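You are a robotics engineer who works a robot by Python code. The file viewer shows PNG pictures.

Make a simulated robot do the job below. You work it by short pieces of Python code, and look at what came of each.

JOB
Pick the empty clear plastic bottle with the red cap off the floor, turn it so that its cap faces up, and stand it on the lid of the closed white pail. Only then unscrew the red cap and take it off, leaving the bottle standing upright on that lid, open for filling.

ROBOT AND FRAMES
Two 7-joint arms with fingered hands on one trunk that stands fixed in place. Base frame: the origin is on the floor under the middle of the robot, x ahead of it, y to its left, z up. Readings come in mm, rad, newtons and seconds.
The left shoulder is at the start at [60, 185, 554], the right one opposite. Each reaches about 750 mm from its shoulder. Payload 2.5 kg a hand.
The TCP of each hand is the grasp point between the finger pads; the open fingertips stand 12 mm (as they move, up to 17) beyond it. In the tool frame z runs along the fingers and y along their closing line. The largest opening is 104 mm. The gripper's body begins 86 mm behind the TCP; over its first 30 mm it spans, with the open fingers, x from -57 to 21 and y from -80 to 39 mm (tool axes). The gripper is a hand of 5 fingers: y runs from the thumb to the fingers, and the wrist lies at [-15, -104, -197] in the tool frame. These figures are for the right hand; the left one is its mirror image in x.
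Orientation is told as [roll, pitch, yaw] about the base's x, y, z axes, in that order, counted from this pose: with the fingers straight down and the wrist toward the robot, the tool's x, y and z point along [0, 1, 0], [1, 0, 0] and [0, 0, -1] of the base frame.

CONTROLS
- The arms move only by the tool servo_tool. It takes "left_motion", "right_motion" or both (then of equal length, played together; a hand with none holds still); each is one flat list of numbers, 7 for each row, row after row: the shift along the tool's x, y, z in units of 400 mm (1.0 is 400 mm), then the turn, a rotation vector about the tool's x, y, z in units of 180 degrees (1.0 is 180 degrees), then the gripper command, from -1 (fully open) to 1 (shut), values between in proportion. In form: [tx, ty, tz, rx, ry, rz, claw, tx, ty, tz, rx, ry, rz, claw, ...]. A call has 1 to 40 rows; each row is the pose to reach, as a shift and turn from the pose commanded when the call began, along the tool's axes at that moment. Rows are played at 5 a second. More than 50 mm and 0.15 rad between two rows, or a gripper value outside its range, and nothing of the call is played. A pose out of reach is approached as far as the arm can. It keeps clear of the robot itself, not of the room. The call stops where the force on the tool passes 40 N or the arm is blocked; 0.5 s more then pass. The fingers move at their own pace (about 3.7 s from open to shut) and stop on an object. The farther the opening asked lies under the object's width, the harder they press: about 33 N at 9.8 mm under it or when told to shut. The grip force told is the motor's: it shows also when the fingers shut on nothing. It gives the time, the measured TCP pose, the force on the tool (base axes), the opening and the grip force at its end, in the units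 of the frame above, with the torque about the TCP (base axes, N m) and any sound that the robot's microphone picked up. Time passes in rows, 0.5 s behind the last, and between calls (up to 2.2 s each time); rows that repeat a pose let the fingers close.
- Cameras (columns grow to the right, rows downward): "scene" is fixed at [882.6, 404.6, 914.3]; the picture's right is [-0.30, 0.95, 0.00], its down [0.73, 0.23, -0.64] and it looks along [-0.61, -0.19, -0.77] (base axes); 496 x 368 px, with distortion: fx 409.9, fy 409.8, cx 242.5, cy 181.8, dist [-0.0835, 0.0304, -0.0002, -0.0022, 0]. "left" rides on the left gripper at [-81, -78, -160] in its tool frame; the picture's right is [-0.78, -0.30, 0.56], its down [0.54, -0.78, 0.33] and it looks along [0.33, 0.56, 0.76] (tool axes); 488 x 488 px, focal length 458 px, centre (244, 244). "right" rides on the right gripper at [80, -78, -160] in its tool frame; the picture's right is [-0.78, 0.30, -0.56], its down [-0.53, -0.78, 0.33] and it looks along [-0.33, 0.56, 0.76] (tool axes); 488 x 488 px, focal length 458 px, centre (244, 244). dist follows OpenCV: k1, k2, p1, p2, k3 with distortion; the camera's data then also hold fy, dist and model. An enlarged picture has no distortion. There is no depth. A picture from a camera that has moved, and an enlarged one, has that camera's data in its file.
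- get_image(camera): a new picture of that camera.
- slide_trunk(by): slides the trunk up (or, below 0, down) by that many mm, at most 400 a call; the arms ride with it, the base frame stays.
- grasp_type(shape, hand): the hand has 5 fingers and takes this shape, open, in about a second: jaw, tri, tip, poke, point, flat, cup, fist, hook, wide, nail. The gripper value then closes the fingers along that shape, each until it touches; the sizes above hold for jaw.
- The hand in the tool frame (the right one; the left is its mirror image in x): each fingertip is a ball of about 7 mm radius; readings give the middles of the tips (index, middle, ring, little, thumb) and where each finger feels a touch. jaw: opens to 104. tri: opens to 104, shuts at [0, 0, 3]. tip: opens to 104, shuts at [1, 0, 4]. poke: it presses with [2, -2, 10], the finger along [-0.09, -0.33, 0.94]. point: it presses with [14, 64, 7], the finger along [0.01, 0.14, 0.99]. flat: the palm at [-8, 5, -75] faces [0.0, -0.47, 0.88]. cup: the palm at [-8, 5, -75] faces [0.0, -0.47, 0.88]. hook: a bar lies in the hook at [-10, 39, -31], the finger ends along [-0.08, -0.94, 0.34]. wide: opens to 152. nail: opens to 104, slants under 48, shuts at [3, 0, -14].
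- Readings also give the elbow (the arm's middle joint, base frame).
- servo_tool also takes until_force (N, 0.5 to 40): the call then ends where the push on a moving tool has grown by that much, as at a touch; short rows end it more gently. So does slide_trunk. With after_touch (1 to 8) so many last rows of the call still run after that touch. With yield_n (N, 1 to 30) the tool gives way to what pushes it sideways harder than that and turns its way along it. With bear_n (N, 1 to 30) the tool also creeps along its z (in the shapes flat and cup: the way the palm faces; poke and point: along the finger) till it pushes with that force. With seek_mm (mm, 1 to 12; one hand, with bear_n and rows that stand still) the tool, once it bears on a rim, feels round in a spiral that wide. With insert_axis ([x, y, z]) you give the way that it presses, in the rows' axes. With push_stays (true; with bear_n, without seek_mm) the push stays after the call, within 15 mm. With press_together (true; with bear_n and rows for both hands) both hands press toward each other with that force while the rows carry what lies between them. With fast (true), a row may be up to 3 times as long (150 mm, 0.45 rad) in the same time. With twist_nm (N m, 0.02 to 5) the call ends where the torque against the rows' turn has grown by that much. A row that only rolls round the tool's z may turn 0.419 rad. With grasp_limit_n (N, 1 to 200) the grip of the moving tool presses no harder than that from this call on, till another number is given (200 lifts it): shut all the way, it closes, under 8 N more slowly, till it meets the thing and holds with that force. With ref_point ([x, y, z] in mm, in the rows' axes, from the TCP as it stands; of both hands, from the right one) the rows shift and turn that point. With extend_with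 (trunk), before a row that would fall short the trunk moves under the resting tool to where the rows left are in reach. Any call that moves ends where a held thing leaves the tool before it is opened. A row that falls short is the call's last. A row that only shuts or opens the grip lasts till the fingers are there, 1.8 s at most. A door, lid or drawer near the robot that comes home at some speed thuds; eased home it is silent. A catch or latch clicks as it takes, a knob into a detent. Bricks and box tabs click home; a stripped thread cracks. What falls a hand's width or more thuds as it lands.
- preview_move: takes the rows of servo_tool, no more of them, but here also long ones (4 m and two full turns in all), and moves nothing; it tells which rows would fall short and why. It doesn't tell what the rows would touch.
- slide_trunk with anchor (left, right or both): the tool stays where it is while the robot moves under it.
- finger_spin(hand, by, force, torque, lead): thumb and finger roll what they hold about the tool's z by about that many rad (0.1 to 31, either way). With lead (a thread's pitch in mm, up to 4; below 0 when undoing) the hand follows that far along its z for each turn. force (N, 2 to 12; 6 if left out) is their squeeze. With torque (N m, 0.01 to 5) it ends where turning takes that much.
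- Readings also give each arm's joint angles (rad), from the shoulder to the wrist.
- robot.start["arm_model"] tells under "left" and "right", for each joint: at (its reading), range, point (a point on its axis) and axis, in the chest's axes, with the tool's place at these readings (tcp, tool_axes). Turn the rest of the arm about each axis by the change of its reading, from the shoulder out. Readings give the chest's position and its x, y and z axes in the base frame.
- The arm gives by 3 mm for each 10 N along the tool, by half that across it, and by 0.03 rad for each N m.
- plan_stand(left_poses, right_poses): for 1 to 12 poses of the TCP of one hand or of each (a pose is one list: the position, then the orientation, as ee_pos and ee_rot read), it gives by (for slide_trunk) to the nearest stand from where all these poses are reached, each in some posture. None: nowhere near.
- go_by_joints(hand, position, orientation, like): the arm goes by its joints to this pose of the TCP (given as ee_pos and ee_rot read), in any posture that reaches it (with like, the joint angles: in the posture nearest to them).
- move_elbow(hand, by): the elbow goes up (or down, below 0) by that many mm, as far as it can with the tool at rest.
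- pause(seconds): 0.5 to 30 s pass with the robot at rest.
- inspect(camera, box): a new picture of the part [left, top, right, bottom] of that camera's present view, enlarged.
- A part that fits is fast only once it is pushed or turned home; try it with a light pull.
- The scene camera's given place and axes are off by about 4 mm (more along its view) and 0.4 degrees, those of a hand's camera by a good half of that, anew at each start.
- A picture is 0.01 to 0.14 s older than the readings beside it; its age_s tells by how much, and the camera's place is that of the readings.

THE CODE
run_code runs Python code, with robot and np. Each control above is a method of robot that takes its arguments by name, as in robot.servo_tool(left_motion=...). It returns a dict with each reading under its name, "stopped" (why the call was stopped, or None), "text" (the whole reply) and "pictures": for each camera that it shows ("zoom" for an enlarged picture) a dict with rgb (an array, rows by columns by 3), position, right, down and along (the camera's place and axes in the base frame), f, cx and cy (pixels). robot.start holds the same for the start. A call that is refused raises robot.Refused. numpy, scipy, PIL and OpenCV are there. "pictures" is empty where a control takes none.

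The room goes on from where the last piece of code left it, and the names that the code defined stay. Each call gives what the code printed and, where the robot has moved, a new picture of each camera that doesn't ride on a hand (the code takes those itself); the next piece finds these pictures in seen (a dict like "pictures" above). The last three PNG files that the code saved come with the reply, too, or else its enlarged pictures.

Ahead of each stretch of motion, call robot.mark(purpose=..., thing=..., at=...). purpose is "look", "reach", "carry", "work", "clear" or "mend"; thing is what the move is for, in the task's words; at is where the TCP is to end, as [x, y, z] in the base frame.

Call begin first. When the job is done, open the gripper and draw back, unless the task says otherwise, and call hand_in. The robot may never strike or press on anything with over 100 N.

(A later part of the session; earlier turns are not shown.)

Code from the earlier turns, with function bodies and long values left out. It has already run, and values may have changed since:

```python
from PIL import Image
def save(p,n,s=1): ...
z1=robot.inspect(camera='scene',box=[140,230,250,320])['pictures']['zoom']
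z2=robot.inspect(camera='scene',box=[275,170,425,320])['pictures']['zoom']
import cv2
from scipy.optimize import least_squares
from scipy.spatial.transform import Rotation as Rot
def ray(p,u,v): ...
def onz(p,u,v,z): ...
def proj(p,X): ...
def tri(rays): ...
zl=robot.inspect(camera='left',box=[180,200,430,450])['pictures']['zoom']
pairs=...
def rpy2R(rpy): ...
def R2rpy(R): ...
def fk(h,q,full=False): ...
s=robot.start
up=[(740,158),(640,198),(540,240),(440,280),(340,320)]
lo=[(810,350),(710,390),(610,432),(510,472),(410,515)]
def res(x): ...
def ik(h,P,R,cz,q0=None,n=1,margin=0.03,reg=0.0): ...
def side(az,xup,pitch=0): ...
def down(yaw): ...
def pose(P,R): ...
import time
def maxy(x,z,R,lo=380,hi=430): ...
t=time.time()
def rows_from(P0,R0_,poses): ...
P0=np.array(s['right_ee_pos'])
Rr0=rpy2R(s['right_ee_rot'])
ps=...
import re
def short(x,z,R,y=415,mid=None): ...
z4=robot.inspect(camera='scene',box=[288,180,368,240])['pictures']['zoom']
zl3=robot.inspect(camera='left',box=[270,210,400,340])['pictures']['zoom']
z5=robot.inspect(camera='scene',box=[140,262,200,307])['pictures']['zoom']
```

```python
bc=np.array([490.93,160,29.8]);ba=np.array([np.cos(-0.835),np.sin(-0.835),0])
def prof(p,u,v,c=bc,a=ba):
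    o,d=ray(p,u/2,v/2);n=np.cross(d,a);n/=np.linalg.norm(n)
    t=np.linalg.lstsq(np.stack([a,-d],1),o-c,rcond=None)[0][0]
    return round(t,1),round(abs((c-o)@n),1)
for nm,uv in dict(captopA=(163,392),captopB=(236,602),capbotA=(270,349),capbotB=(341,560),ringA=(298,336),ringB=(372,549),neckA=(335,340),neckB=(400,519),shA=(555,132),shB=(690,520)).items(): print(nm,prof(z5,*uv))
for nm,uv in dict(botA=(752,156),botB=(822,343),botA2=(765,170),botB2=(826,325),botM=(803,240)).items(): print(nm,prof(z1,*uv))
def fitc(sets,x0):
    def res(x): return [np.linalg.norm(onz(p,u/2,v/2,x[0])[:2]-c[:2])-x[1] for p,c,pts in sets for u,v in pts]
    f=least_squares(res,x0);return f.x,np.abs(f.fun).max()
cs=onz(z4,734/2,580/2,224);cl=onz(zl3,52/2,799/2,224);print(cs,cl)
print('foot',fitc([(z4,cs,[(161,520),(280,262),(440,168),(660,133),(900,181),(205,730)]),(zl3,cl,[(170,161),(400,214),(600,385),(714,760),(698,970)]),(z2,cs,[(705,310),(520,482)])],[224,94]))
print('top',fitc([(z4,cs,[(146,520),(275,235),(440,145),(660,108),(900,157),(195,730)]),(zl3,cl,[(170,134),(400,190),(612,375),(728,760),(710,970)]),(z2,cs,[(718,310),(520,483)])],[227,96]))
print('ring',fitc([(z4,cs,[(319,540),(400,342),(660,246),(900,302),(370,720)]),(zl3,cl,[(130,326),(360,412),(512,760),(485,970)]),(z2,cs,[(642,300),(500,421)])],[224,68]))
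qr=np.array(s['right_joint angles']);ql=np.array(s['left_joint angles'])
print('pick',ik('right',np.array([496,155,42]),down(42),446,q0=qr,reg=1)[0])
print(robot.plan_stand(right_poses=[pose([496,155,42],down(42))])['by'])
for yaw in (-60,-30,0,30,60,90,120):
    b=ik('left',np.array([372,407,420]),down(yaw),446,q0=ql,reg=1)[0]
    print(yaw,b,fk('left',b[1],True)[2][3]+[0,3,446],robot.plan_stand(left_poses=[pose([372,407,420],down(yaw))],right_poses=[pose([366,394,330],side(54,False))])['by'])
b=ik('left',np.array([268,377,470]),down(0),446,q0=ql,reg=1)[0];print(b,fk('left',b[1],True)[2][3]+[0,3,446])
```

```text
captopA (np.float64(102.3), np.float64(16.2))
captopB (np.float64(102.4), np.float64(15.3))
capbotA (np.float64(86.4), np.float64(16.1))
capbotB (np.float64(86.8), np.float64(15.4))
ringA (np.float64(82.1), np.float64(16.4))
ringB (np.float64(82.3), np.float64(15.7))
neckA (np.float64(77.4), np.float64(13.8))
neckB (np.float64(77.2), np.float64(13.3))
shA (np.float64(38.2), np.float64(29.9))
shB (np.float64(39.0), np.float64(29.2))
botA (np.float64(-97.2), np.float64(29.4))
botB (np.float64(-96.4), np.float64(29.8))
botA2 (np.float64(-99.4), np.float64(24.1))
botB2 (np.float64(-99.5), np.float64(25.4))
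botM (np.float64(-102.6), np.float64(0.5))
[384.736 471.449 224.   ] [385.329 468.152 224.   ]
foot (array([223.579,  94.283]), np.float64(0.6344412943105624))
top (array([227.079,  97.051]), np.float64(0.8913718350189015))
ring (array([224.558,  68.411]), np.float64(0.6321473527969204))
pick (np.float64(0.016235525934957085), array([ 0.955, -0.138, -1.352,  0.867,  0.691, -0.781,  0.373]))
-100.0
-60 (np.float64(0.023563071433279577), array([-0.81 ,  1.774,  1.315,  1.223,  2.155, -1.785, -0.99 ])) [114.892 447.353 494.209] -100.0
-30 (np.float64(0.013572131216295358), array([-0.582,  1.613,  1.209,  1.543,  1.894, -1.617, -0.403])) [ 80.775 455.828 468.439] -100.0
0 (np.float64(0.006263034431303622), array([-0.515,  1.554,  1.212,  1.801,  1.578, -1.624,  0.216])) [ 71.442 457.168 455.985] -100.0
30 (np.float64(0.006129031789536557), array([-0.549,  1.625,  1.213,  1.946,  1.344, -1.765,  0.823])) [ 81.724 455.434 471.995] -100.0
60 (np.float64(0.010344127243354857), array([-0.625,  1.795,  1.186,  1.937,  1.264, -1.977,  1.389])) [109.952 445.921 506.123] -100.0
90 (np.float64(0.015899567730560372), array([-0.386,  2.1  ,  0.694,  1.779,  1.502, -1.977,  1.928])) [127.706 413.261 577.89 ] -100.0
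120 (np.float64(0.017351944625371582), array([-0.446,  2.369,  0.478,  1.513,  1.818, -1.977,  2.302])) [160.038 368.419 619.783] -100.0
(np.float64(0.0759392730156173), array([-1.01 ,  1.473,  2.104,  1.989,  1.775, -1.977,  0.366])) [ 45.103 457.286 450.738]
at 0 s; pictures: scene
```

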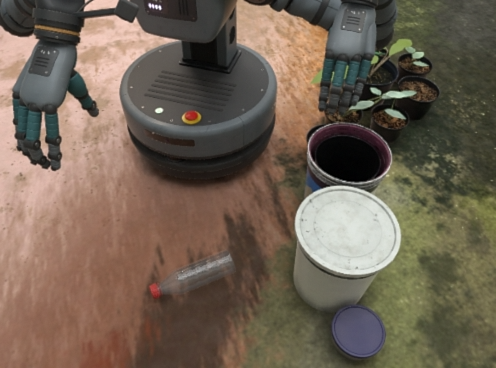

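```python
from scipy.spatial.transform import Slerp
Pl0=np.array(s['left_ee_pos']);Rl0=rpy2R(s['left_ee_rot'])
ps=[([268,377,470+d],down(0),-1) for d in (30,60,90,109)]+[([320,392,600],down(0),-1),([372,407,600],down(0),-1),([372,407,530],down(0),-1)]
print(robot.preview_move(left_motion=rows_from(Pl0,Rl0,ps))['text'])
Rs=side(54,False,0);sl=Slerp([0,1],Rot.from_matrix([down(42),Rs]))
ps=[([510,100,250+109],down(30),-1),([496,155,150+109],down(42),-1),([496,155,42+109],down(42),-1)]
way=[([490,160,120],0.05),([470,180,220],0.3),([440,220,300],0.6),([400,280,355],0.9),([372,340,362],1),([366,394,350],1),([366,395,331],1)]
ps+=[(np.array(p)+[0,0,109],sl(t).as_matrix(),-1) for p,t in way]
print(robot.preview_move(right_motion=rows_from(P0,Rr0,ps))['text'])
q=qr
for P,R,g in ps:
    e,q=ik('right',np.array(P),R,555,q0=q,reg=1)[0];print(P,round(e,1),q)
```

```text
every row is in reach
left fingertips at the last pose, as now bent (base frame): [[429.0, 401.0, 528.0], [431.0, 418.0, 527.0], [432.0, 435.0, 531.0], [429.0, 450.0, 550.0], [312.0, 407.0, 529.0]]
every row is in reach
right fingertips at the last pose, as now bent (base frame): [[319.0, 431.0, 435.0], [319.0, 433.0, 452.0], [317.0, 429.0, 469.0], [307.0, 413.0, 484.0], [414.0, 362.0, 441.0]]
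[510, 100, 359] 0.0 [ 1.261  0.073 -1.134  1.407  0.788 -1.39   0.642]
[496, 155, 259] 0.0 [ 1.107 -0.057 -1.257  1.176  0.749 -1.087  0.447]
[496, 155, 151] 0.0 [ 0.948 -0.14  -1.336  0.867  0.681 -0.786  0.364]
[490 160 229] 0.0 [ 1.032 -0.034 -1.314  1.213  0.639 -0.974  0.44 ]
[470 180 329] 0.0 [ 1.106  0.11  -1.357  1.651  0.441 -0.923  0.329]
[440 220 409] 0.0 [ 1.202  0.176 -1.451  1.81   0.249 -0.6    0.095]
[400 280 464] 0.0 [ 1.329  0.098 -1.556  1.676  0.05  -0.126 -0.112]
[372 340 471] 0.0 [ 1.337 -0.102 -1.576  1.463 -0.034  0.022 -0.197]
[366 394 459] 0.0 [ 1.288 -0.316 -1.574  1.197 -0.055  0.075 -0.224]
[366 395 440] 0.0 [ 1.222 -0.324 -1.571  1.162 -0.083  0.101 -0.263]
at 0 s; pictures: scene
```

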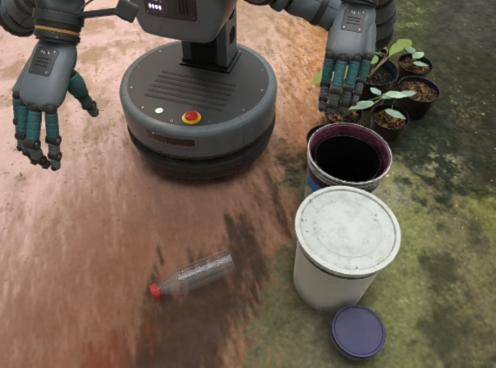

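```python
from scipy.interpolate import CubicSpline
from scipy.spatial.transform import RotationSpline
ST=dict(robot.start)
def upd(r,show=('left','right')):
    ST.update({k:v for k,v in r.items() if k not in('pictures',)})
    print('t',r.get('t'),'stopped',r['stopped'])
    for h in show:
        print(h,*[f"{k}={ST.get(h+'_'+k)}" for k in('ee_pos','ee_rot','wrist_force','wrist_torque','grip_width','grasp_force','joint angles','elbow')])
    return r
def cur(h): return np.array(ST[h+'_ee_pos'],float),rpy2R(ST[h+'_ee_rot'])
def gcmd(w): return float(np.clip(1-2*w/104,-1,1))
def path(h,way,n,g,start=None,ease=True):
    P,R=start or cur(h);Ps=[P]+[np.array(w[0],float) for w in way];Rs_=[R]+[w[1] for w in way]
    d=[0]+[max(np.linalg.norm(Ps[i+1]-Ps[i]),300*Rot.from_matrix(Rs_[i].T@Rs_[i+1]).magnitude(),1e-3) for i in range(len(way))]
    u=np.cumsum(d);u=u/u[-1];t=np.arange(1,n+1)/n
    if ease: t=0.4*t+0.6*(3*t*t-2*t**3)
    t=np.clip(t,0,1)
    cs_=CubicSpline(u,np.array(Ps),bc_type='natural');rs=RotationSpline(u,Rot.from_matrix(Rs_)) if len(way)>1 else Slerp(u,Rot.from_matrix(Rs_))
    gs=g if hasattr(g,'__len__') else [g]*n
    return [(cs_(tt),rs(tt).as_matrix(),gg) for tt,gg in zip(t,gs)]
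def rows(h,ps): return rows_from(*cur(h),ps)
robot.mark(purpose='reach',thing='empty clear plastic bottle',at=[496,154,42])
r=upd(robot.slide_trunk(by=-109,anchor='left'));print(r['text'])
```

```text
t 2.2 stopped None
left ee_pos=[267.2, 377.4, 470.5] ee_rot=[-0.003, 0.0, -0.001] wrist_force=[0.2, 0.5, -0.3] wrist_torque=[0.02, -0.01, 0.0] grip_width=103.7 grasp_force=0.1 joint angles=[-0.616, 1.484, 1.745, 1.984, 1.754, -2.021, 0.367] elbow=[56.4, 456.5, 445.4]
right ee_pos=[526.8, 24.3, 377.0] ee_rot=[-0.002, 0.001, 0.002] wrist_force=[0.4, -0.1, -0.2] wrist_torque=[0.01, 0.01, 0.01] grip_width=103.6 grasp_force=0.0 joint angles=[1.527, 0.086, -0.997, 1.381, 0.773, -1.819, 0.981] elbow=[331.4, -190.0, 445.6]
t: 2.2
left_ee_pos: [267.2, 377.4, 470.5]
left_ee_rot: [-0.003, 0.0, -0.001]
left_wrist_force: [0.2, 0.5, -0.3]
left_wrist_torque: [0.02, -0.01, 0.0]
left_grip_width: 103.7
left_grasp_force: 0.1
left_shape: jaw
left_fingertips: [[-5.3, 57.9, 3.4], [11.9, 59.2, 4.4], [27.7, 59.3, 0.0], [42.7, 57.0, -19.3], [0.2, -58.8, 1.9]]
left_joint angles: [-0.616, 1.484, 1.745, 1.984, 1.754, -2.021, 0.367]
left_elbow: [56.4, 456.5, 445.4]
right_ee_pos: [526.8, 24.3, 377.0]
right_ee_rot: [-0.002, 0.001, 0.002]
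right_wrist_force: [0.4, -0.1, -0.2]
right_wrist_torque: [0.01, 0.01, 0.01]
right_grip_width: 103.6
right_grasp_force: 0.0
right_shape: jaw
right_fingertips: [[6.3, 58.6, 3.3], [-10.8, 58.9, 4.2], [-27.9, 58.7, 0.5], [-42.5, 57.9, -19.1], [0.1, -58.3, 2.0]]
right_joint angles: [1.527, 0.086, -0.997, 1.381, 0.773, -1.819, 0.981]
right_elbow: [331.4, -190.0, 445.6]
trunk travel left (down, up): [0.0, 850.0]
chest position: [1.2, 0.4, 448.1]
chest axes: [[1.0, 0.0, -0.003], [0.0, 1.0, -0.0021], [0.003, 0.0021, 1.0]]
at 2 s; pictures: scene
```

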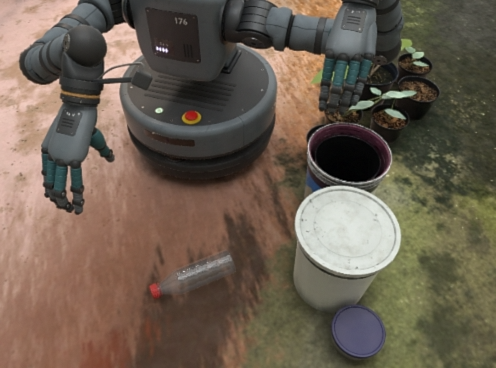

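```python
n=11
ps=path('right',[([503,128,190],down(35)),([496,154,100],down(42.2))],n,list(np.linspace(-1,gcmd(86),n)))
m=rows('right',ps);print(robot.preview_move(right_motion=m)['text'])
r=upd(robot.servo_tool(right_motion=m),['right']);print(r['right_fingertips'],list(r['pictures']))
R1=robot.get_image(camera='right')['pictures']['right'];save(R1,'r.png',2)
z6=robot.inspect(camera='scene',box=[110,200,270,320])['pictures']['zoom']
def tips(h):
    P,R=cur(h);return P+np.array(ST[h+'_fingertips'])@R.T
def overlay(p,name,pts=(),lines=(),s=2):
    im=cv2.resize(np.asarray(p['rgb']).astype('uint8'),None,fx=s,fy=s,interpolation=cv2.INTER_CUBIC)
    for X in pts:
        u,v=proj(p,X)[0]*s;cv2.drawMarker(im,(int(round(u)),int(round(v))),(255,255,0),cv2.MARKER_CROSS,10,1)
    for Ln in lines:
        for u,v in proj(p,Ln)*s:
            if abs(u)<1e4 and abs(v)<1e4: cv2.circle(im,(int(round(u)),int(round(v))),1,(0,255,0),-1)
    Image.fromarray(im).save(name)
PROF=[(0,26),(3,29.7),(40,29.7),(80,29.7),(110,29.7),(138,29.7),(177,13.5),(186,15.75),(202,15.75)]
def bottle_lines(p,b,a):
    out=[];o=np.array(p['position']);e1=np.cross(a,o-b);e1/=np.linalg.norm(e1);e2=np.cross(e1,a);D=(o-b)@e2
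    hs=np.arange(0,202.1,3);rs=np.interp(hs,*zip(*PROF))
    for sg in(1,-1): out.append(np.array([b+a*h+r*(sg*e1*np.sqrt(1-(r/D)**2)+e2*r/D) for h,r in zip(hs,rs)]))
    th=np.linspace(0,2*np.pi,36)
    for h,r in((2,29.3),(186,15.75),(202,15.75)): out.append(b+a*h+r*(np.outer(np.cos(th),e1)+np.outer(np.sin(th),e2)))
    return out
b0=bc-99.5*ba
overlay(z6,'z6.png',tips('right'),bottle_lines(z6,b0,ba));overlay(R1,'r.png',tips('right'),bottle_lines(R1,b0,ba))
```

```text
every row is in reach
right fingertips at the last pose, as now bent (base frame): [[535.0, 198.0, 97.0], [548.0, 187.0, 96.0], [559.0, 174.0, 100.0], [568.0, 161.0, 119.0], [453.0, 116.0, 98.0]]
t 5.3 stopped None
right ee_pos=[497.4, 155.7, 100.6] ee_rot=[0.002, -0.001, 0.733] wrist_force=[0.4, 0.1, -0.1] wrist_torque=[-0.02, 0.01, -0.03] grip_width=87.8 grasp_force=0.0 joint angles=[1.131, -0.063, -1.466, 1.063, 0.822, -0.878, 0.517] elbow=[303.2, -148.0, 335.5]
[[6.3, 48.6, 6.2], [-10.5, 50.2, 4.2], [-27.3, 50.8, 0.2], [-43.2, 51.1, -16.2], [0.2, -51.0, 2.7]] []
at 5 s; pictures: scene, z6.png, r.png
```

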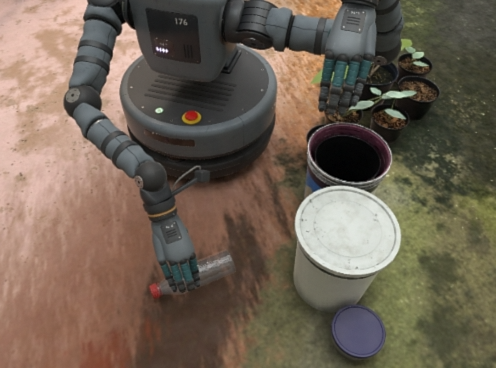

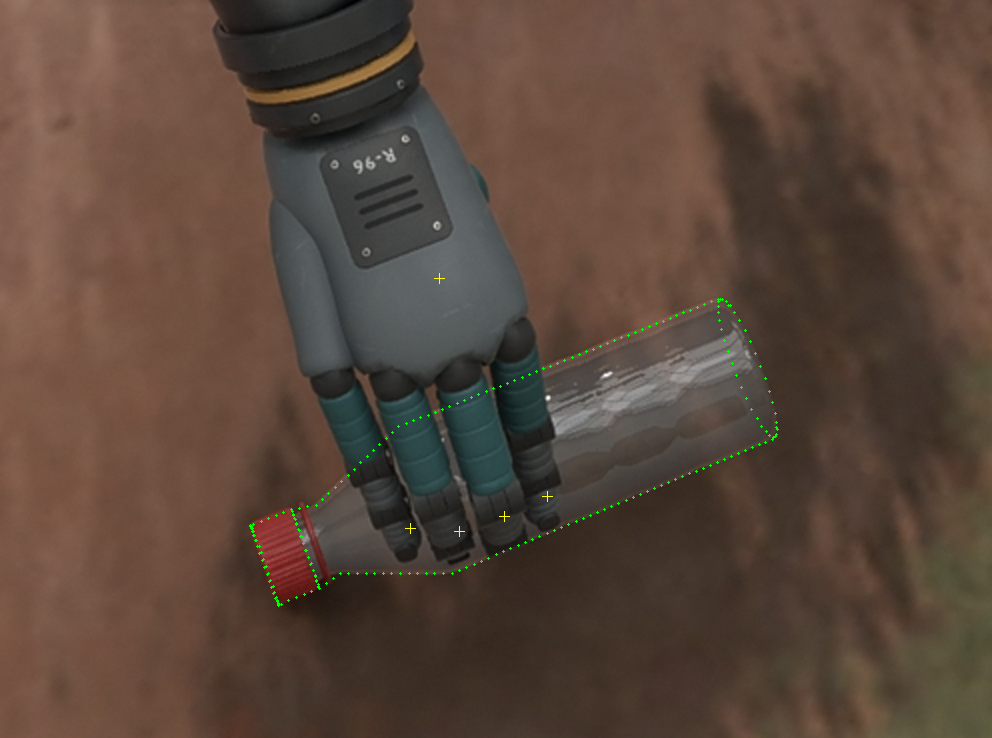

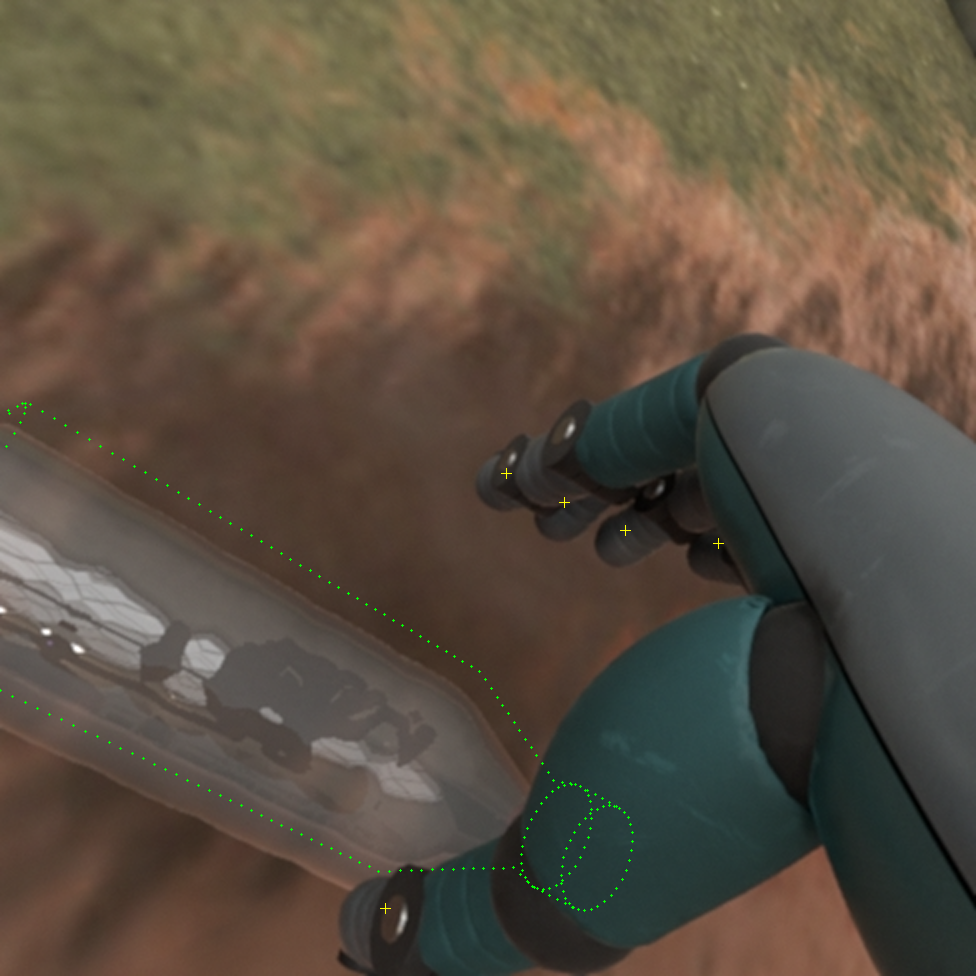

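```python
def balls(p,h,r=7):
    out=[];th=np.linspace(0,2*np.pi,30)
    for X in tips(h):
        d=X-p['position'];d/=np.linalg.norm(d);e1=np.cross(d,[0,0,1.]);e1/=np.linalg.norm(e1);e2=np.cross(d,e1)
        out.append(X+r*(np.outer(np.cos(th),e1)+np.outer(np.sin(th),e2)))
    return out
za=robot.inspect(camera='right',box=[140,200,428,488])['pictures']['zoom'];overlay(za,'a.png',tips('right'),balls(za,'right'))
zb=robot.inspect(camera='left',box=[60,170,378,488])['pictures']['zoom'];overlay(zb,'b.png',tips('left'),balls(zb,'left'))
zc=robot.inspect(camera='scene',box=[300,65,380,125])['pictures']['zoom'];overlay(zc,'c.png',tips('left'),balls(zc,'left'))
def reach(x,z,R,ys):
    out=[]
    for y in ys:
        ps=[([450,200,300],down(41),0),([400,300,z],R,0)]+[([x,yy,z],R,0) for yy in (370,385,y)]
        t=robot.preview_move(right_motion=rows('right',ps))['text'];mm=re.search(r'short by ([\d.]+)',t)
        out.append((y,float(mm.group(1)) if mm else 0))
    return out
for x,z,az,p in [(366,331,50,0),(366,331,53,0),(366,331,56,0),(366,331,53,5),(366,331,53,10),(366,345,53,5),(358,331,54,5),(366,355,53,5)]:
    print(x,z,az,p,reach(x,z,side(az,False,p),(394,396,398,400,402,404,406)))
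```

```text
366 331 50 0 [(394, 0), (396, 0), (398, 0), (400, 0), (402, 0), (404, 5.0), (406, 7.0)]
366 331 53 0 [(394, 0), (396, 0), (398, 0), (400, 0), (402, 3.0), (404, 6.0), (406, 8.0)]
366 331 56 0 [(394, 0), (396, 0), (398, 0), (400, 0), (402, 5.0), (404, 7.0), (406, 9.0)]
366 331 53 5 [(394, 0), (396, 0), (398, 0), (400, 0), (402, 0), (404, 0), (406, 4.0)]
366 331 53 10 [(394, 0), (396, 0), (398, 0), (400, 0), (402, 0), (404, 4.0), (406, 5.0)]
366 345 53 5 [(394, 0), (396, 0), (398, 0), (400, 0), (402, 0), (404, 0), (406, 0)]
358 331 54 5 [(394, 0), (396, 0), (398, 0), (400, 0), (402, 0), (404, 0), (406, 0)]
366 355 53 5 [(394, 0), (396, 0), (398, 0), (400, 0), (402, 0), (404, 0), (406, 0)]
at 5 s; pictures: scene, a.png, b.png, c.png
```

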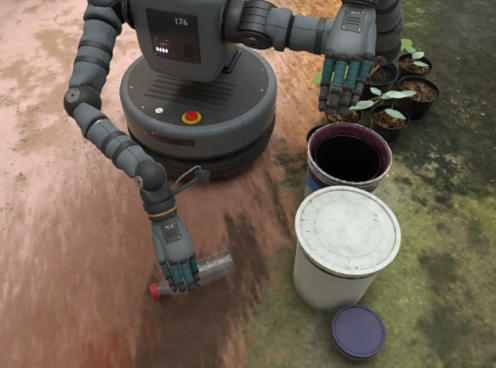

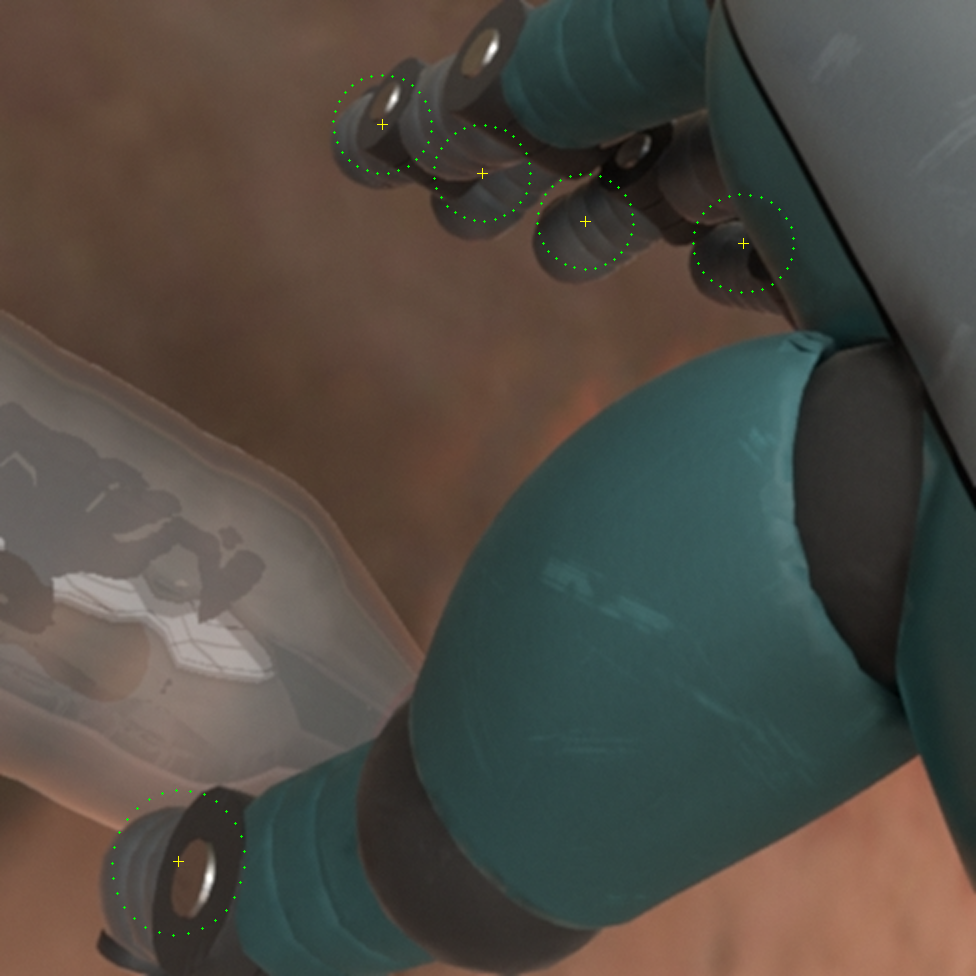

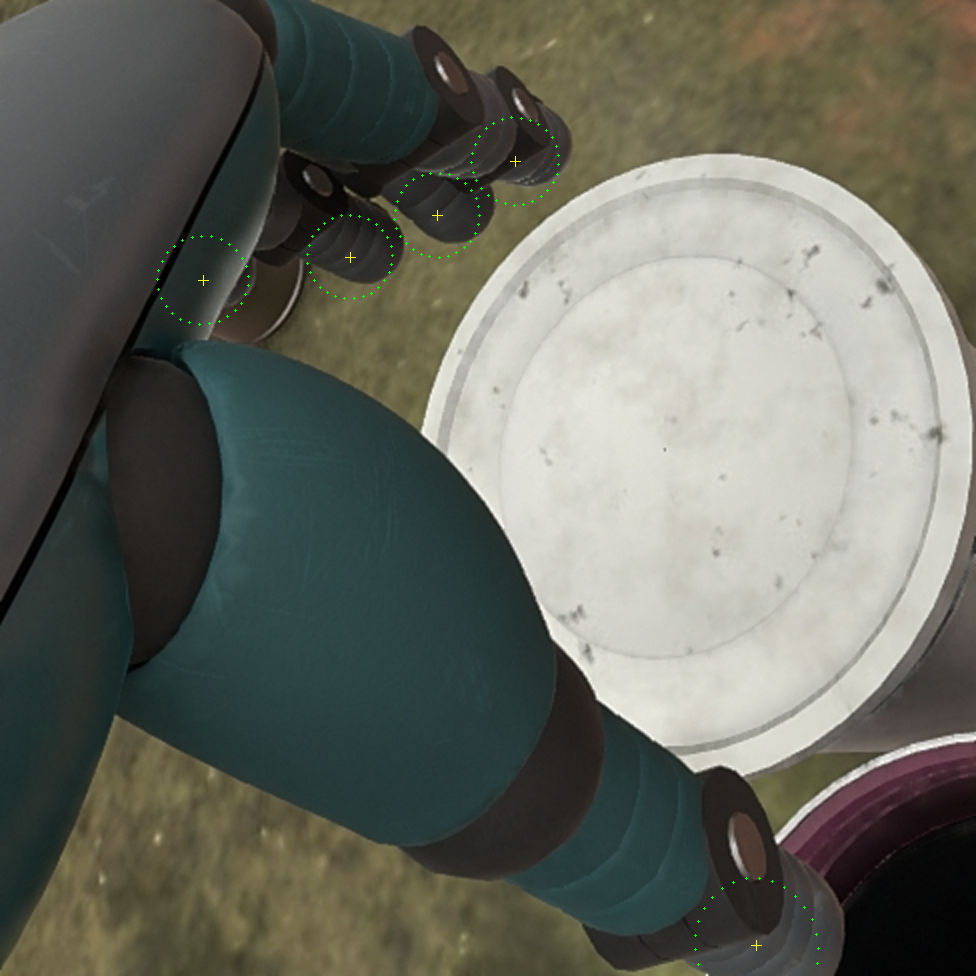

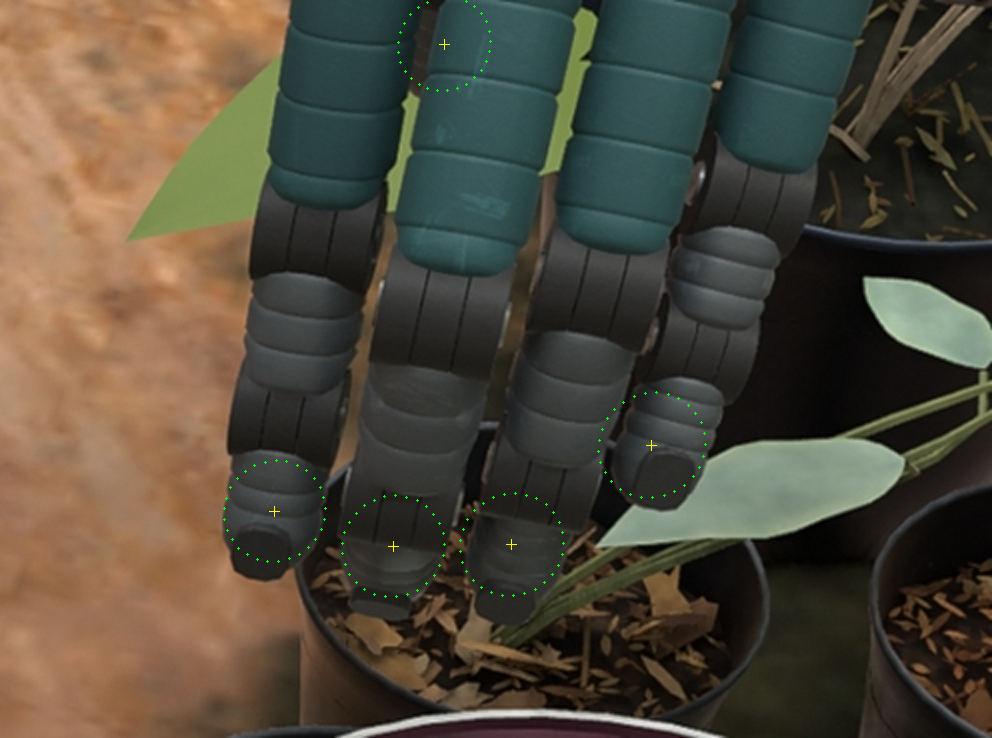

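```python
def corr(p,e):
    q=dict(p);M=np.stack([p['right'],p['down'],p['along']],1)
    q['position']=np.array(p['position'])+M@e[:3];M2=M@Rot.from_rotvec(np.radians(e[3:])).as_matrix()
    q['right'],q['down'],q['along']=M2.T;return q
Tr=tips('right');Tl=tips('left');OBS=[]
def addobs(cam,p,X,off,sig): OBS.append((cam,p,X,proj(p,X)[0]+np.array(off)/2,np.array(sig)/2))
for i,o in zip((0,1,2,4),[(-1,14),(-3,17),(-4,14),(-12,18)]): addobs(2,za,Tr[i],o,(4,4) if i<4 else (7,7))
for i,o in zip((0,1,2,4),[(12,-20),(13,-16),(10,-16),(25,-27)]): addobs(1,zb,Tl[i],o,(4,4) if i<4 else (7,9))
for i,o in zip((0,1,2,3),[(0,6),(2,10),(6,10),(9,5)]): addobs(0,zc,Tl[i],o,(6,12))
for i,o in zip((0,1,2,3),[(-4,12),(-2,14),(-6,10),(-6,12)]): addobs(0,z6,Tr[i],o,(3,6))
upR=[(10,425),(150,500),(300,588),(440,668)];loR=[(0,725),(130,790),(250,843),(340,885)]
def resj(x):
    E=x[:18].reshape(3,6);out=[]
    out+=list(E[0]/[3,3,6,.3,.3,.3])+list(E[1]/[1.8,1.8,2.5,.18,.18,.18])+list(E[2]/[1.8,1.8,2.5,.18,.18,.18])
    for cam,p,X,uv,sg in OBS: out+=list((proj(corr(p,E[cam]),X)[0]-uv)/sg)
    for k in('centre','a','c','d','f'):
        a,b=pairs[k];(o1,d1),(o2,d2)=ray(corr(z2,E[0]),a[0]/2,a[1]/2),ray(corr(zl,E[1]),b[0]/2,b[1]/2)
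        n=np.cross(d1,d2);out.append((o1-o2)@n/np.linalg.norm(n)/1.0)
    c=np.array([x[18],160,x[20]]);a=np.array([np.cos(x[19]),np.sin(x[19]),0])
    for p,pts in((corr(z1,E[0]),up+lo),(corr(R1,E[2]),upR+loR)):
        for u,v in pts:
            o,d=ray(p,u/2,v/2);n=np.cross(d,a);n/=np.linalg.norm(n);out.append((abs((c-o)@n)-x[20])/0.8)
    return out
f=least_squares(resj,np.r_[np.zeros(18),485,-0.835,30]);E=f.x[:18].reshape(3,6);print(E,f.x[18:],np.degrees(f.x[19]),np.abs(f.fun).max())
a,b=pairs['centre'];LC3=tri([ray(corr(z2,E[0]),a[0]/2,a[1]/2),ray(corr(zl,E[1]),b[0]/2,b[1]/2)])[0];print('lid',LC3)
bc=np.array([f.x[18],160,f.x[20]]);ba=np.array([np.cos(f.x[19]),np.sin(f.x[19]),0])
for p,uv in((z5,(163,392)),(z5,(236,602)),(z5,(270,349)),(z5,(555,132)),(z5,(690,520)),(z1,(765,170)),(z1,(826,325))): print(prof(corr(p,E[0]),*uv,bc,ba))
```

```text
[[ 0.616  0.042  5.291  0.195  0.003 -0.019]
 [-2.113  2.616  0.092 -0.031  0.042  0.053]
 [ 0.545 -1.658  1.1    0.091  0.005 -0.024]] [485.49   -0.832  29.943] -47.67223995648485 1.4535442838450183
lid [382.402 470.179 226.518]
(np.float64(102.5), np.float64(16.3))
(np.float64(102.7), np.float64(15.0))
(np.float64(86.6), np.float64(16.2))
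(np.float64(38.6), np.float64(29.8))
(np.float64(39.5), np.float64(29.1))
(np.float64(-98.6), np.float64(23.8))
(np.float64(-98.7), np.float64(25.5))
at 5 s; pictures: none, as the robot has not moved
```

```python
pp=np.radians(6);dn=np.array([0,0,-1.])
zt=dn*np.cos(pp)-ba*np.sin(pp);xt=-ba*np.cos(pp)-dn*np.sin(pp);Rpick=np.stack([xt,np.cross(zt,xt),zt],1)
Ppick=bc+8*ba-7.5*zt;print(Ppick,R2rpy(Rpick))
robot.mark(purpose='reach',thing='empty clear plastic bottle',at=[float(v) for v in Ppick])
ps=path('right',[(Ppick,Rpick)],5,list(np.linspace(gcmd(84),gcmd(72),5)))+[(Ppick,Rpick,gcmd(50))]
r=upd(robot.servo_tool(right_motion=rows('right',ps),grasp_limit_n=14),['right']);print('\n'.join(l for l in r['text'].split('\n') if not l.startswith('left')))
def pic(cam):
    return corr(robot.get_image(camera=cam)['pictures'][cam],E[['scene','left','right'].index(cam)])
def zoom(cam,box):
    return corr(robot.inspect(camera=cam,box=[int(v) for v in box])['pictures']['zoom'],E[['scene','left','right'].index(cam)])
R2=pic('right');z7=zoom('scene',[120,215,260,320]);b0=bc-99.2*ba
overlay(z7,'a.png',tips('right'),bottle_lines(z7,b0,ba));overlay(R2,'r.png',tips('right'),bottle_lines(R2,b0,ba))
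```

```text
[491.405 153.506  37.402] [ 0.105 -0.     0.739]
t 8.0 stopped None
right ee_pos=[492.7, 152.2, 37.2] ee_rot=[0.097, -0.002, 0.743] wrist_force=[0.1, -0.4, 0.1] wrist_torque=[0.02, -0.01, 0.03] grip_width=50.1 grasp_force=7.5 joint angles=[1.004, -0.106, -1.447, 0.836, 0.923, -0.677, 0.323] elbow=[283.2, -136.1, 304.8]
t: 8.0
right_ee_pos: [492.7, 152.2, 37.2]
right_ee_rot: [0.097, -0.002, 0.743]
right_wrist_force: [0.1, -0.4, 0.1]
right_wrist_torque: [0.02, -0.01, 0.03]
right_grip_width: 50.1
right_grasp_force: 7.5
right_shape: jaw
right_fingertips: [[6.0, 32.8, 3.6], [-11.4, 31.8, 3.7], [-26.4, 32.2, 0.3], [-42.9, 30.1, -12.3], [1.2, -34.2, 2.6]]
right_touch: [[5.9, 28.2, 3.5], [-10.7, 27.1, 3.8], [-26.9, 27.2, 0.0], -, [0.9, -28.1, 2.9]]
right_joint angles: [1.004, -0.106, -1.447, 0.836, 0.923, -0.677, 0.323]
right_elbow: [283.2, -136.1, 304.8]
right joints allow a turn about the tool's z of: [0.698, 0.0]
trunk travel left (down, up): [0.0, 850.0]
chest position: [-0.3, 1.4, 445.3]
chest axes: [[1.0, 0.0, -0.0028], [0.0, 1.0, -0.0025], [0.0028, 0.0025, 1.0]]
at 8 s; pictures: scene, a.png, r.png
```

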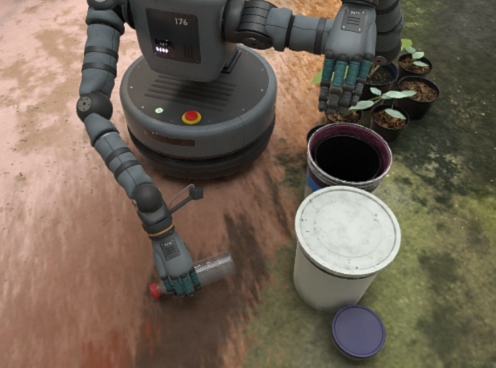

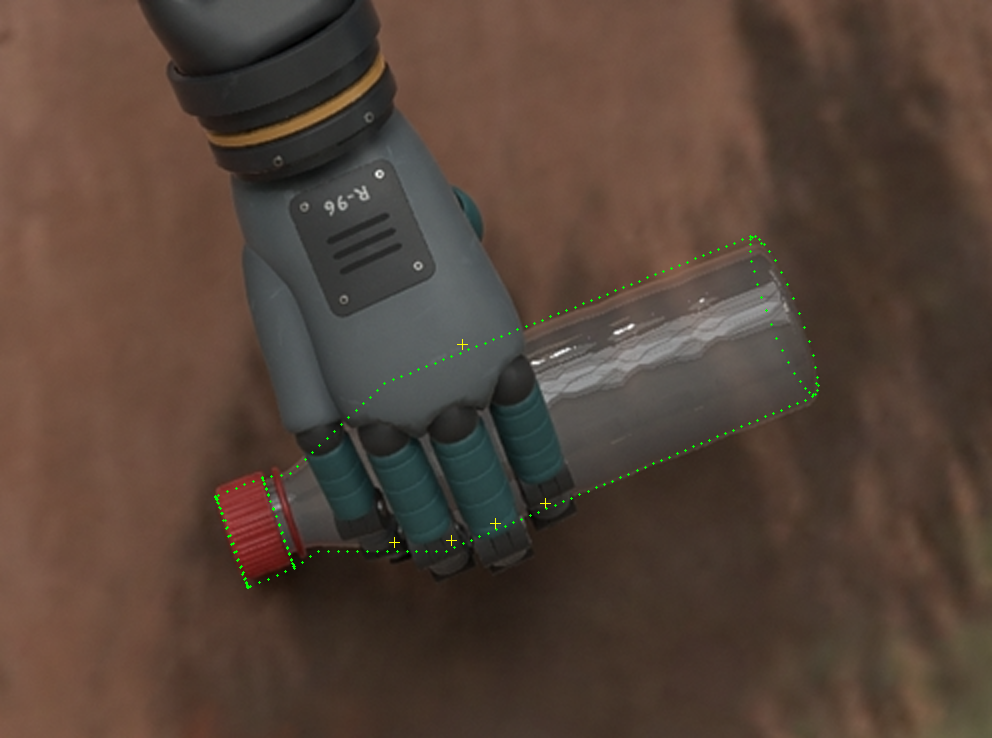

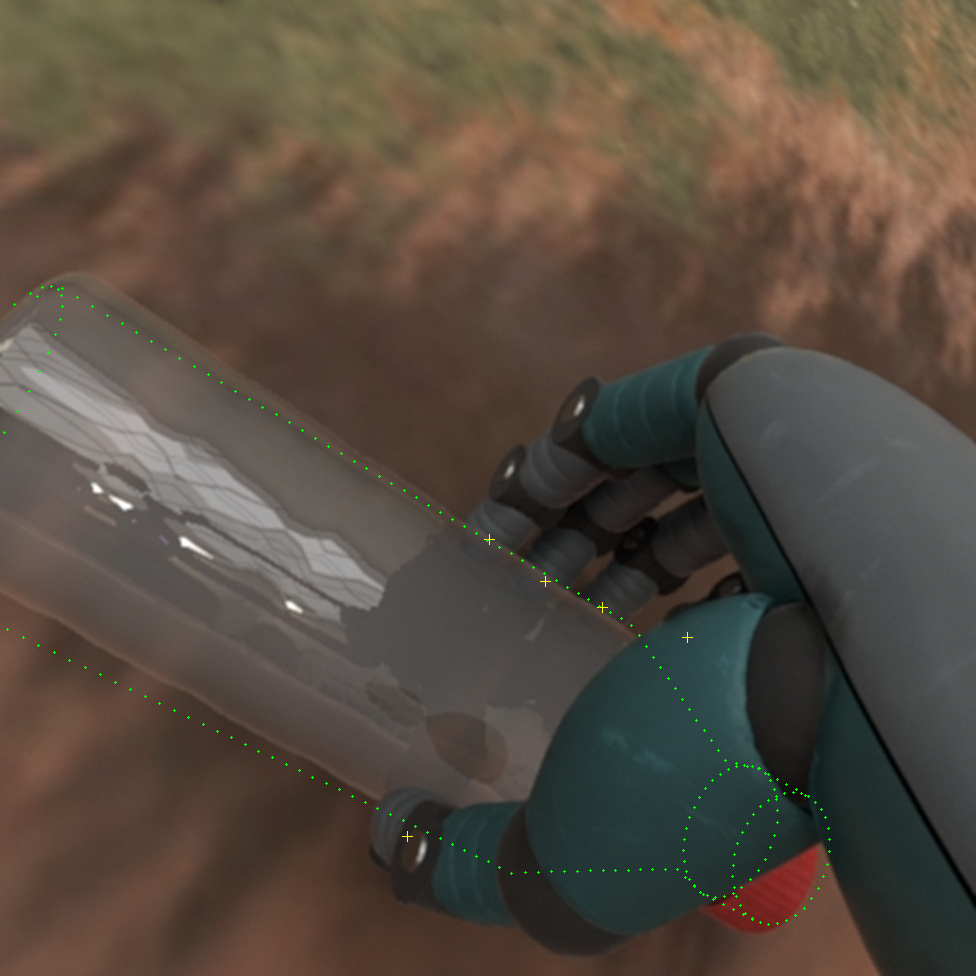

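```python
P,R=cur('right');bt=R.T@(b0-P);at=R.T@ba;print(bt,at)
at=np.array([at[0],0,at[2]]);at/=np.linalg.norm(at);bt[1]=-0.5
Rplace=side(52,False,np.degrees(np.arcsin(-at[2])));print(Rplace@at)
sl=Slerp([0,1],Rot.from_matrix([R,Rplace]))
Bgoal=np.array([367,407,226.5]);Pplace=Bgoal-Rplace@bt;print(Pplace,np.linalg.norm(Bgoal[:2]-LC3[:2]))
way=[([489,155,100],0.03),([470,175,205],0.33),([435,225,300],0.72),([390,310,354],0.97),(Pplace+[0,-4,16],1)]
n=22
psR=path('right',[(p,sl(t).as_matrix()) for p,t in way],n,gcmd(50))
psL=path('left',[([364,408,490],down(-35))],n,-1)
def clr(X,r):
    d=np.linalg.norm(X[:2]-LC3[:2])-108;dz=X[2]-231
    return round(float((np.hypot(max(d,0),max(dz,0)))-r))
for (P_,R_,g),(Pl,_,_) in zip(psR,psL):
    b=P_+R_@bt;print(P_.round(),b.round(),'bottom',clr(b,0),'cam',clr(P_+R_@[80,-78,-160],35),'top',(b+202*R_@at).round(),Pl.round())
mR=rows('right',psR);mL=rows('left',psL)
print(robot.preview_move(right_motion=mR,left_motion=mL)['text'])
print(max(Rot.from_matrix(a[1].T@b[1]).magnitude() for a,b in zip(psR,psR[1:])),max(np.linalg.norm(a[0]-b[0]) for a,b in zip(psR,psR[1:])))
```

```text
[108.602   0.373  17.86 ] [-0.995 -0.004 -0.097]
[0. 0. 1.]
[362.138 401.589 336.321] 65.02893563354544
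[492. 153.  55.] [416. 233.  47.] bottom 132 cam 181 top [555.  85.  48.] [271. 379. 470.]
[491. 154.  77.] [414. 233.  68.] bottom 132 cam 182 top [554.  87.  72.] [273. 379. 470.]
[489. 155. 102.] [411. 232.  91.] bottom 131 cam 185 top [554.  90.  98.] [277. 380. 471.]
[486. 157. 127.] [407. 232. 112.] bottom 132 cam 191 top [554.  94. 126.] [280. 382. 472.]
[483. 160. 149.] [401. 230. 128.] bottom 133 cam 200 top [555. 102. 154.] [285. 383. 473.]
[480. 164. 169.] [394. 227. 139.] bottom 136 cam 211 top [555. 111. 181.] [289. 384. 474.]
[475. 169. 186.] [389. 223. 146.] bottom 139 cam 222 top [553. 123. 208.] [294. 386. 475.]
[471. 174. 202.] [385. 220. 150.] bottom 142 cam 233 top [549. 136. 234.] [300. 388. 476.]
[466. 180. 218.] [384. 218. 155.] bottom 144 cam 243 top [543. 149. 259.] [305. 389. 477.]
[462. 186. 233.] [384. 218. 162.] bottom 145 cam 251 top [536. 162. 284.] [311. 391. 478.]
[456. 194. 250.] [385. 219. 170.] bottom 143 cam 257 top [526. 176. 308.] [316. 393. 480.]
[450. 203. 267.] [386. 223. 179.] bottom 140 cam 261 top [514. 190. 332.] [322. 395. 481.]
[443. 214. 284.] [388. 228. 190.] bottom 134 cam 263 top [499. 206. 357.] [327. 396. 482.]
[434. 226. 302.] [390. 237. 201.] bottom 125 cam 261 top [481. 224. 381.] [333. 398. 483.]
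[424. 242. 320.] [393. 249. 214.] bottom 113 cam 256 top [460. 243. 405.] [338. 400. 484.]
[413. 260. 335.] [395. 266. 227.] bottom 97 cam 246 top [438. 264. 424.] [343. 401. 485.]
[402. 282. 347.] [394. 287. 237.] bottom 76 cam 230 top [418. 286. 437.] [348. 403. 486.]
[391. 306. 353.] [390. 311. 243.] bottom 53 cam 209 top [402. 312. 445.] [352. 404. 487.]
[382. 333. 356.] [384. 338. 246.] bottom 28 cam 186 top [390. 338. 448.] [356. 405. 488.]
[374. 358. 355.] [377. 364. 245.] bottom 14 cam 162 top [380. 364. 447.] [359. 406. 489.]
[367. 380. 354.] [371. 386. 244.] bottom 13 cam 142 top [373. 386. 446.] [362. 407. 490.]
[362. 398. 352.] [367. 403. 242.] bottom 11 cam 127 top [367. 403. 444.] [364. 408. 490.]
every row is in reach
left fingertips at the last pose, as now bent (base frame): [[407.0, 369.0, 489.0], [418.0, 382.0, 488.0], [428.0, 396.0, 492.0], [434.0, 410.0, 511.0], [315.0, 441.0, 490.0]]
right fingertips at the last pose, as now bent (base frame): [[338.0, 420.0, 348.0], [340.0, 421.0, 364.0], [339.0, 419.0, 381.0], [334.0, 409.0, 398.0], [391.0, 378.0, 352.0]]
0.16712020680069498 28.157877464786957
at 8 s; pictures: scene
```

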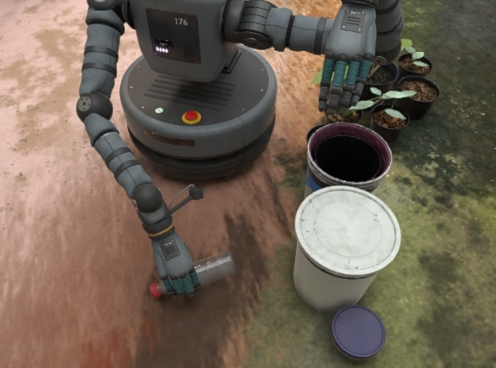

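```python
n=26
way=[([489,155,100],0.03),([470,175,205],0.33),([435,225,302],0.72),([390,310,357],0.97),(Pplace+[0,-3,16],1)]
psR=path('right',[(p,sl(t).as_matrix()) for p,t in way],n,gcmd(50))
psL=path('left',[([364,408,490],down(-35))],n,-1)
robot.mark(purpose='carry',thing='empty clear plastic bottle',at=[float(v) for v in Pplace])
r=upd(robot.servo_tool(right_motion=rows('right',psR),left_motion=rows('left',psL)));print(r['right_fingertips'],r.get('right_touch'),R2rpy(Rplace))
P,R=cur('right');b1=P+R@bt;a1=R@at;print(b1,a1)
R3=pic('right');L3=pic('left');z8=zoom('scene',[230,100,410,235])
overlay(z8,'a.png',tips('right'),bottle_lines(z8,b1,a1));overlay(R3,'r.png',tips('right'),bottle_lines(R3,b1,a1));overlay(L3,'l.png',tips('right'),bottle_lines(L3,b1,a1))
```

```text
t 14.4 stopped None
left ee_pos=[363.2, 408.6, 492.1] ee_rot=[0.0, 0.001, -0.61] wrist_force=[-0.6, 0.1, -0.4] wrist_torque=[0.03, -0.01, -0.03] grip_width=103.7 grasp_force=0.0 joint angles=[-0.728, 1.794, 1.559, 1.29, 1.922, -1.85, -0.468] elbow=[112.6, 442.9, 505.0]
right ee_pos=[361.5, 396.4, 353.0] ee_rot=[-1.472, -0.01, 2.477] wrist_force=[-0.1, 0.0, 0.5] wrist_torque=[-0.02, -0.02, -0.02] grip_width=51.2 grasp_force=5.4 joint angles=[1.421, -0.337, -1.639, 1.234, 0.073, -0.024, -0.134] elbow=[306.1, -74.7, 407.8]
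[[6.0, 33.4, 4.2], [-11.0, 32.6, 3.8], [-26.7, 33.0, -0.3], [-43.4, 29.1, -11.8], [-0.2, -35.1, 3.3]] [[5.4, 28.1, 3.7], [-10.8, 26.9, 3.7], [-26.8, 27.1, -0.2], None, [-1.4, -28.8, 3.0]] [-1.474  0.     2.478]
[365.384 402.327 243.167] [ 0.009 -0.005  1.   ]
at 14 s; pictures: scene, a.png, r.png, l.png
```

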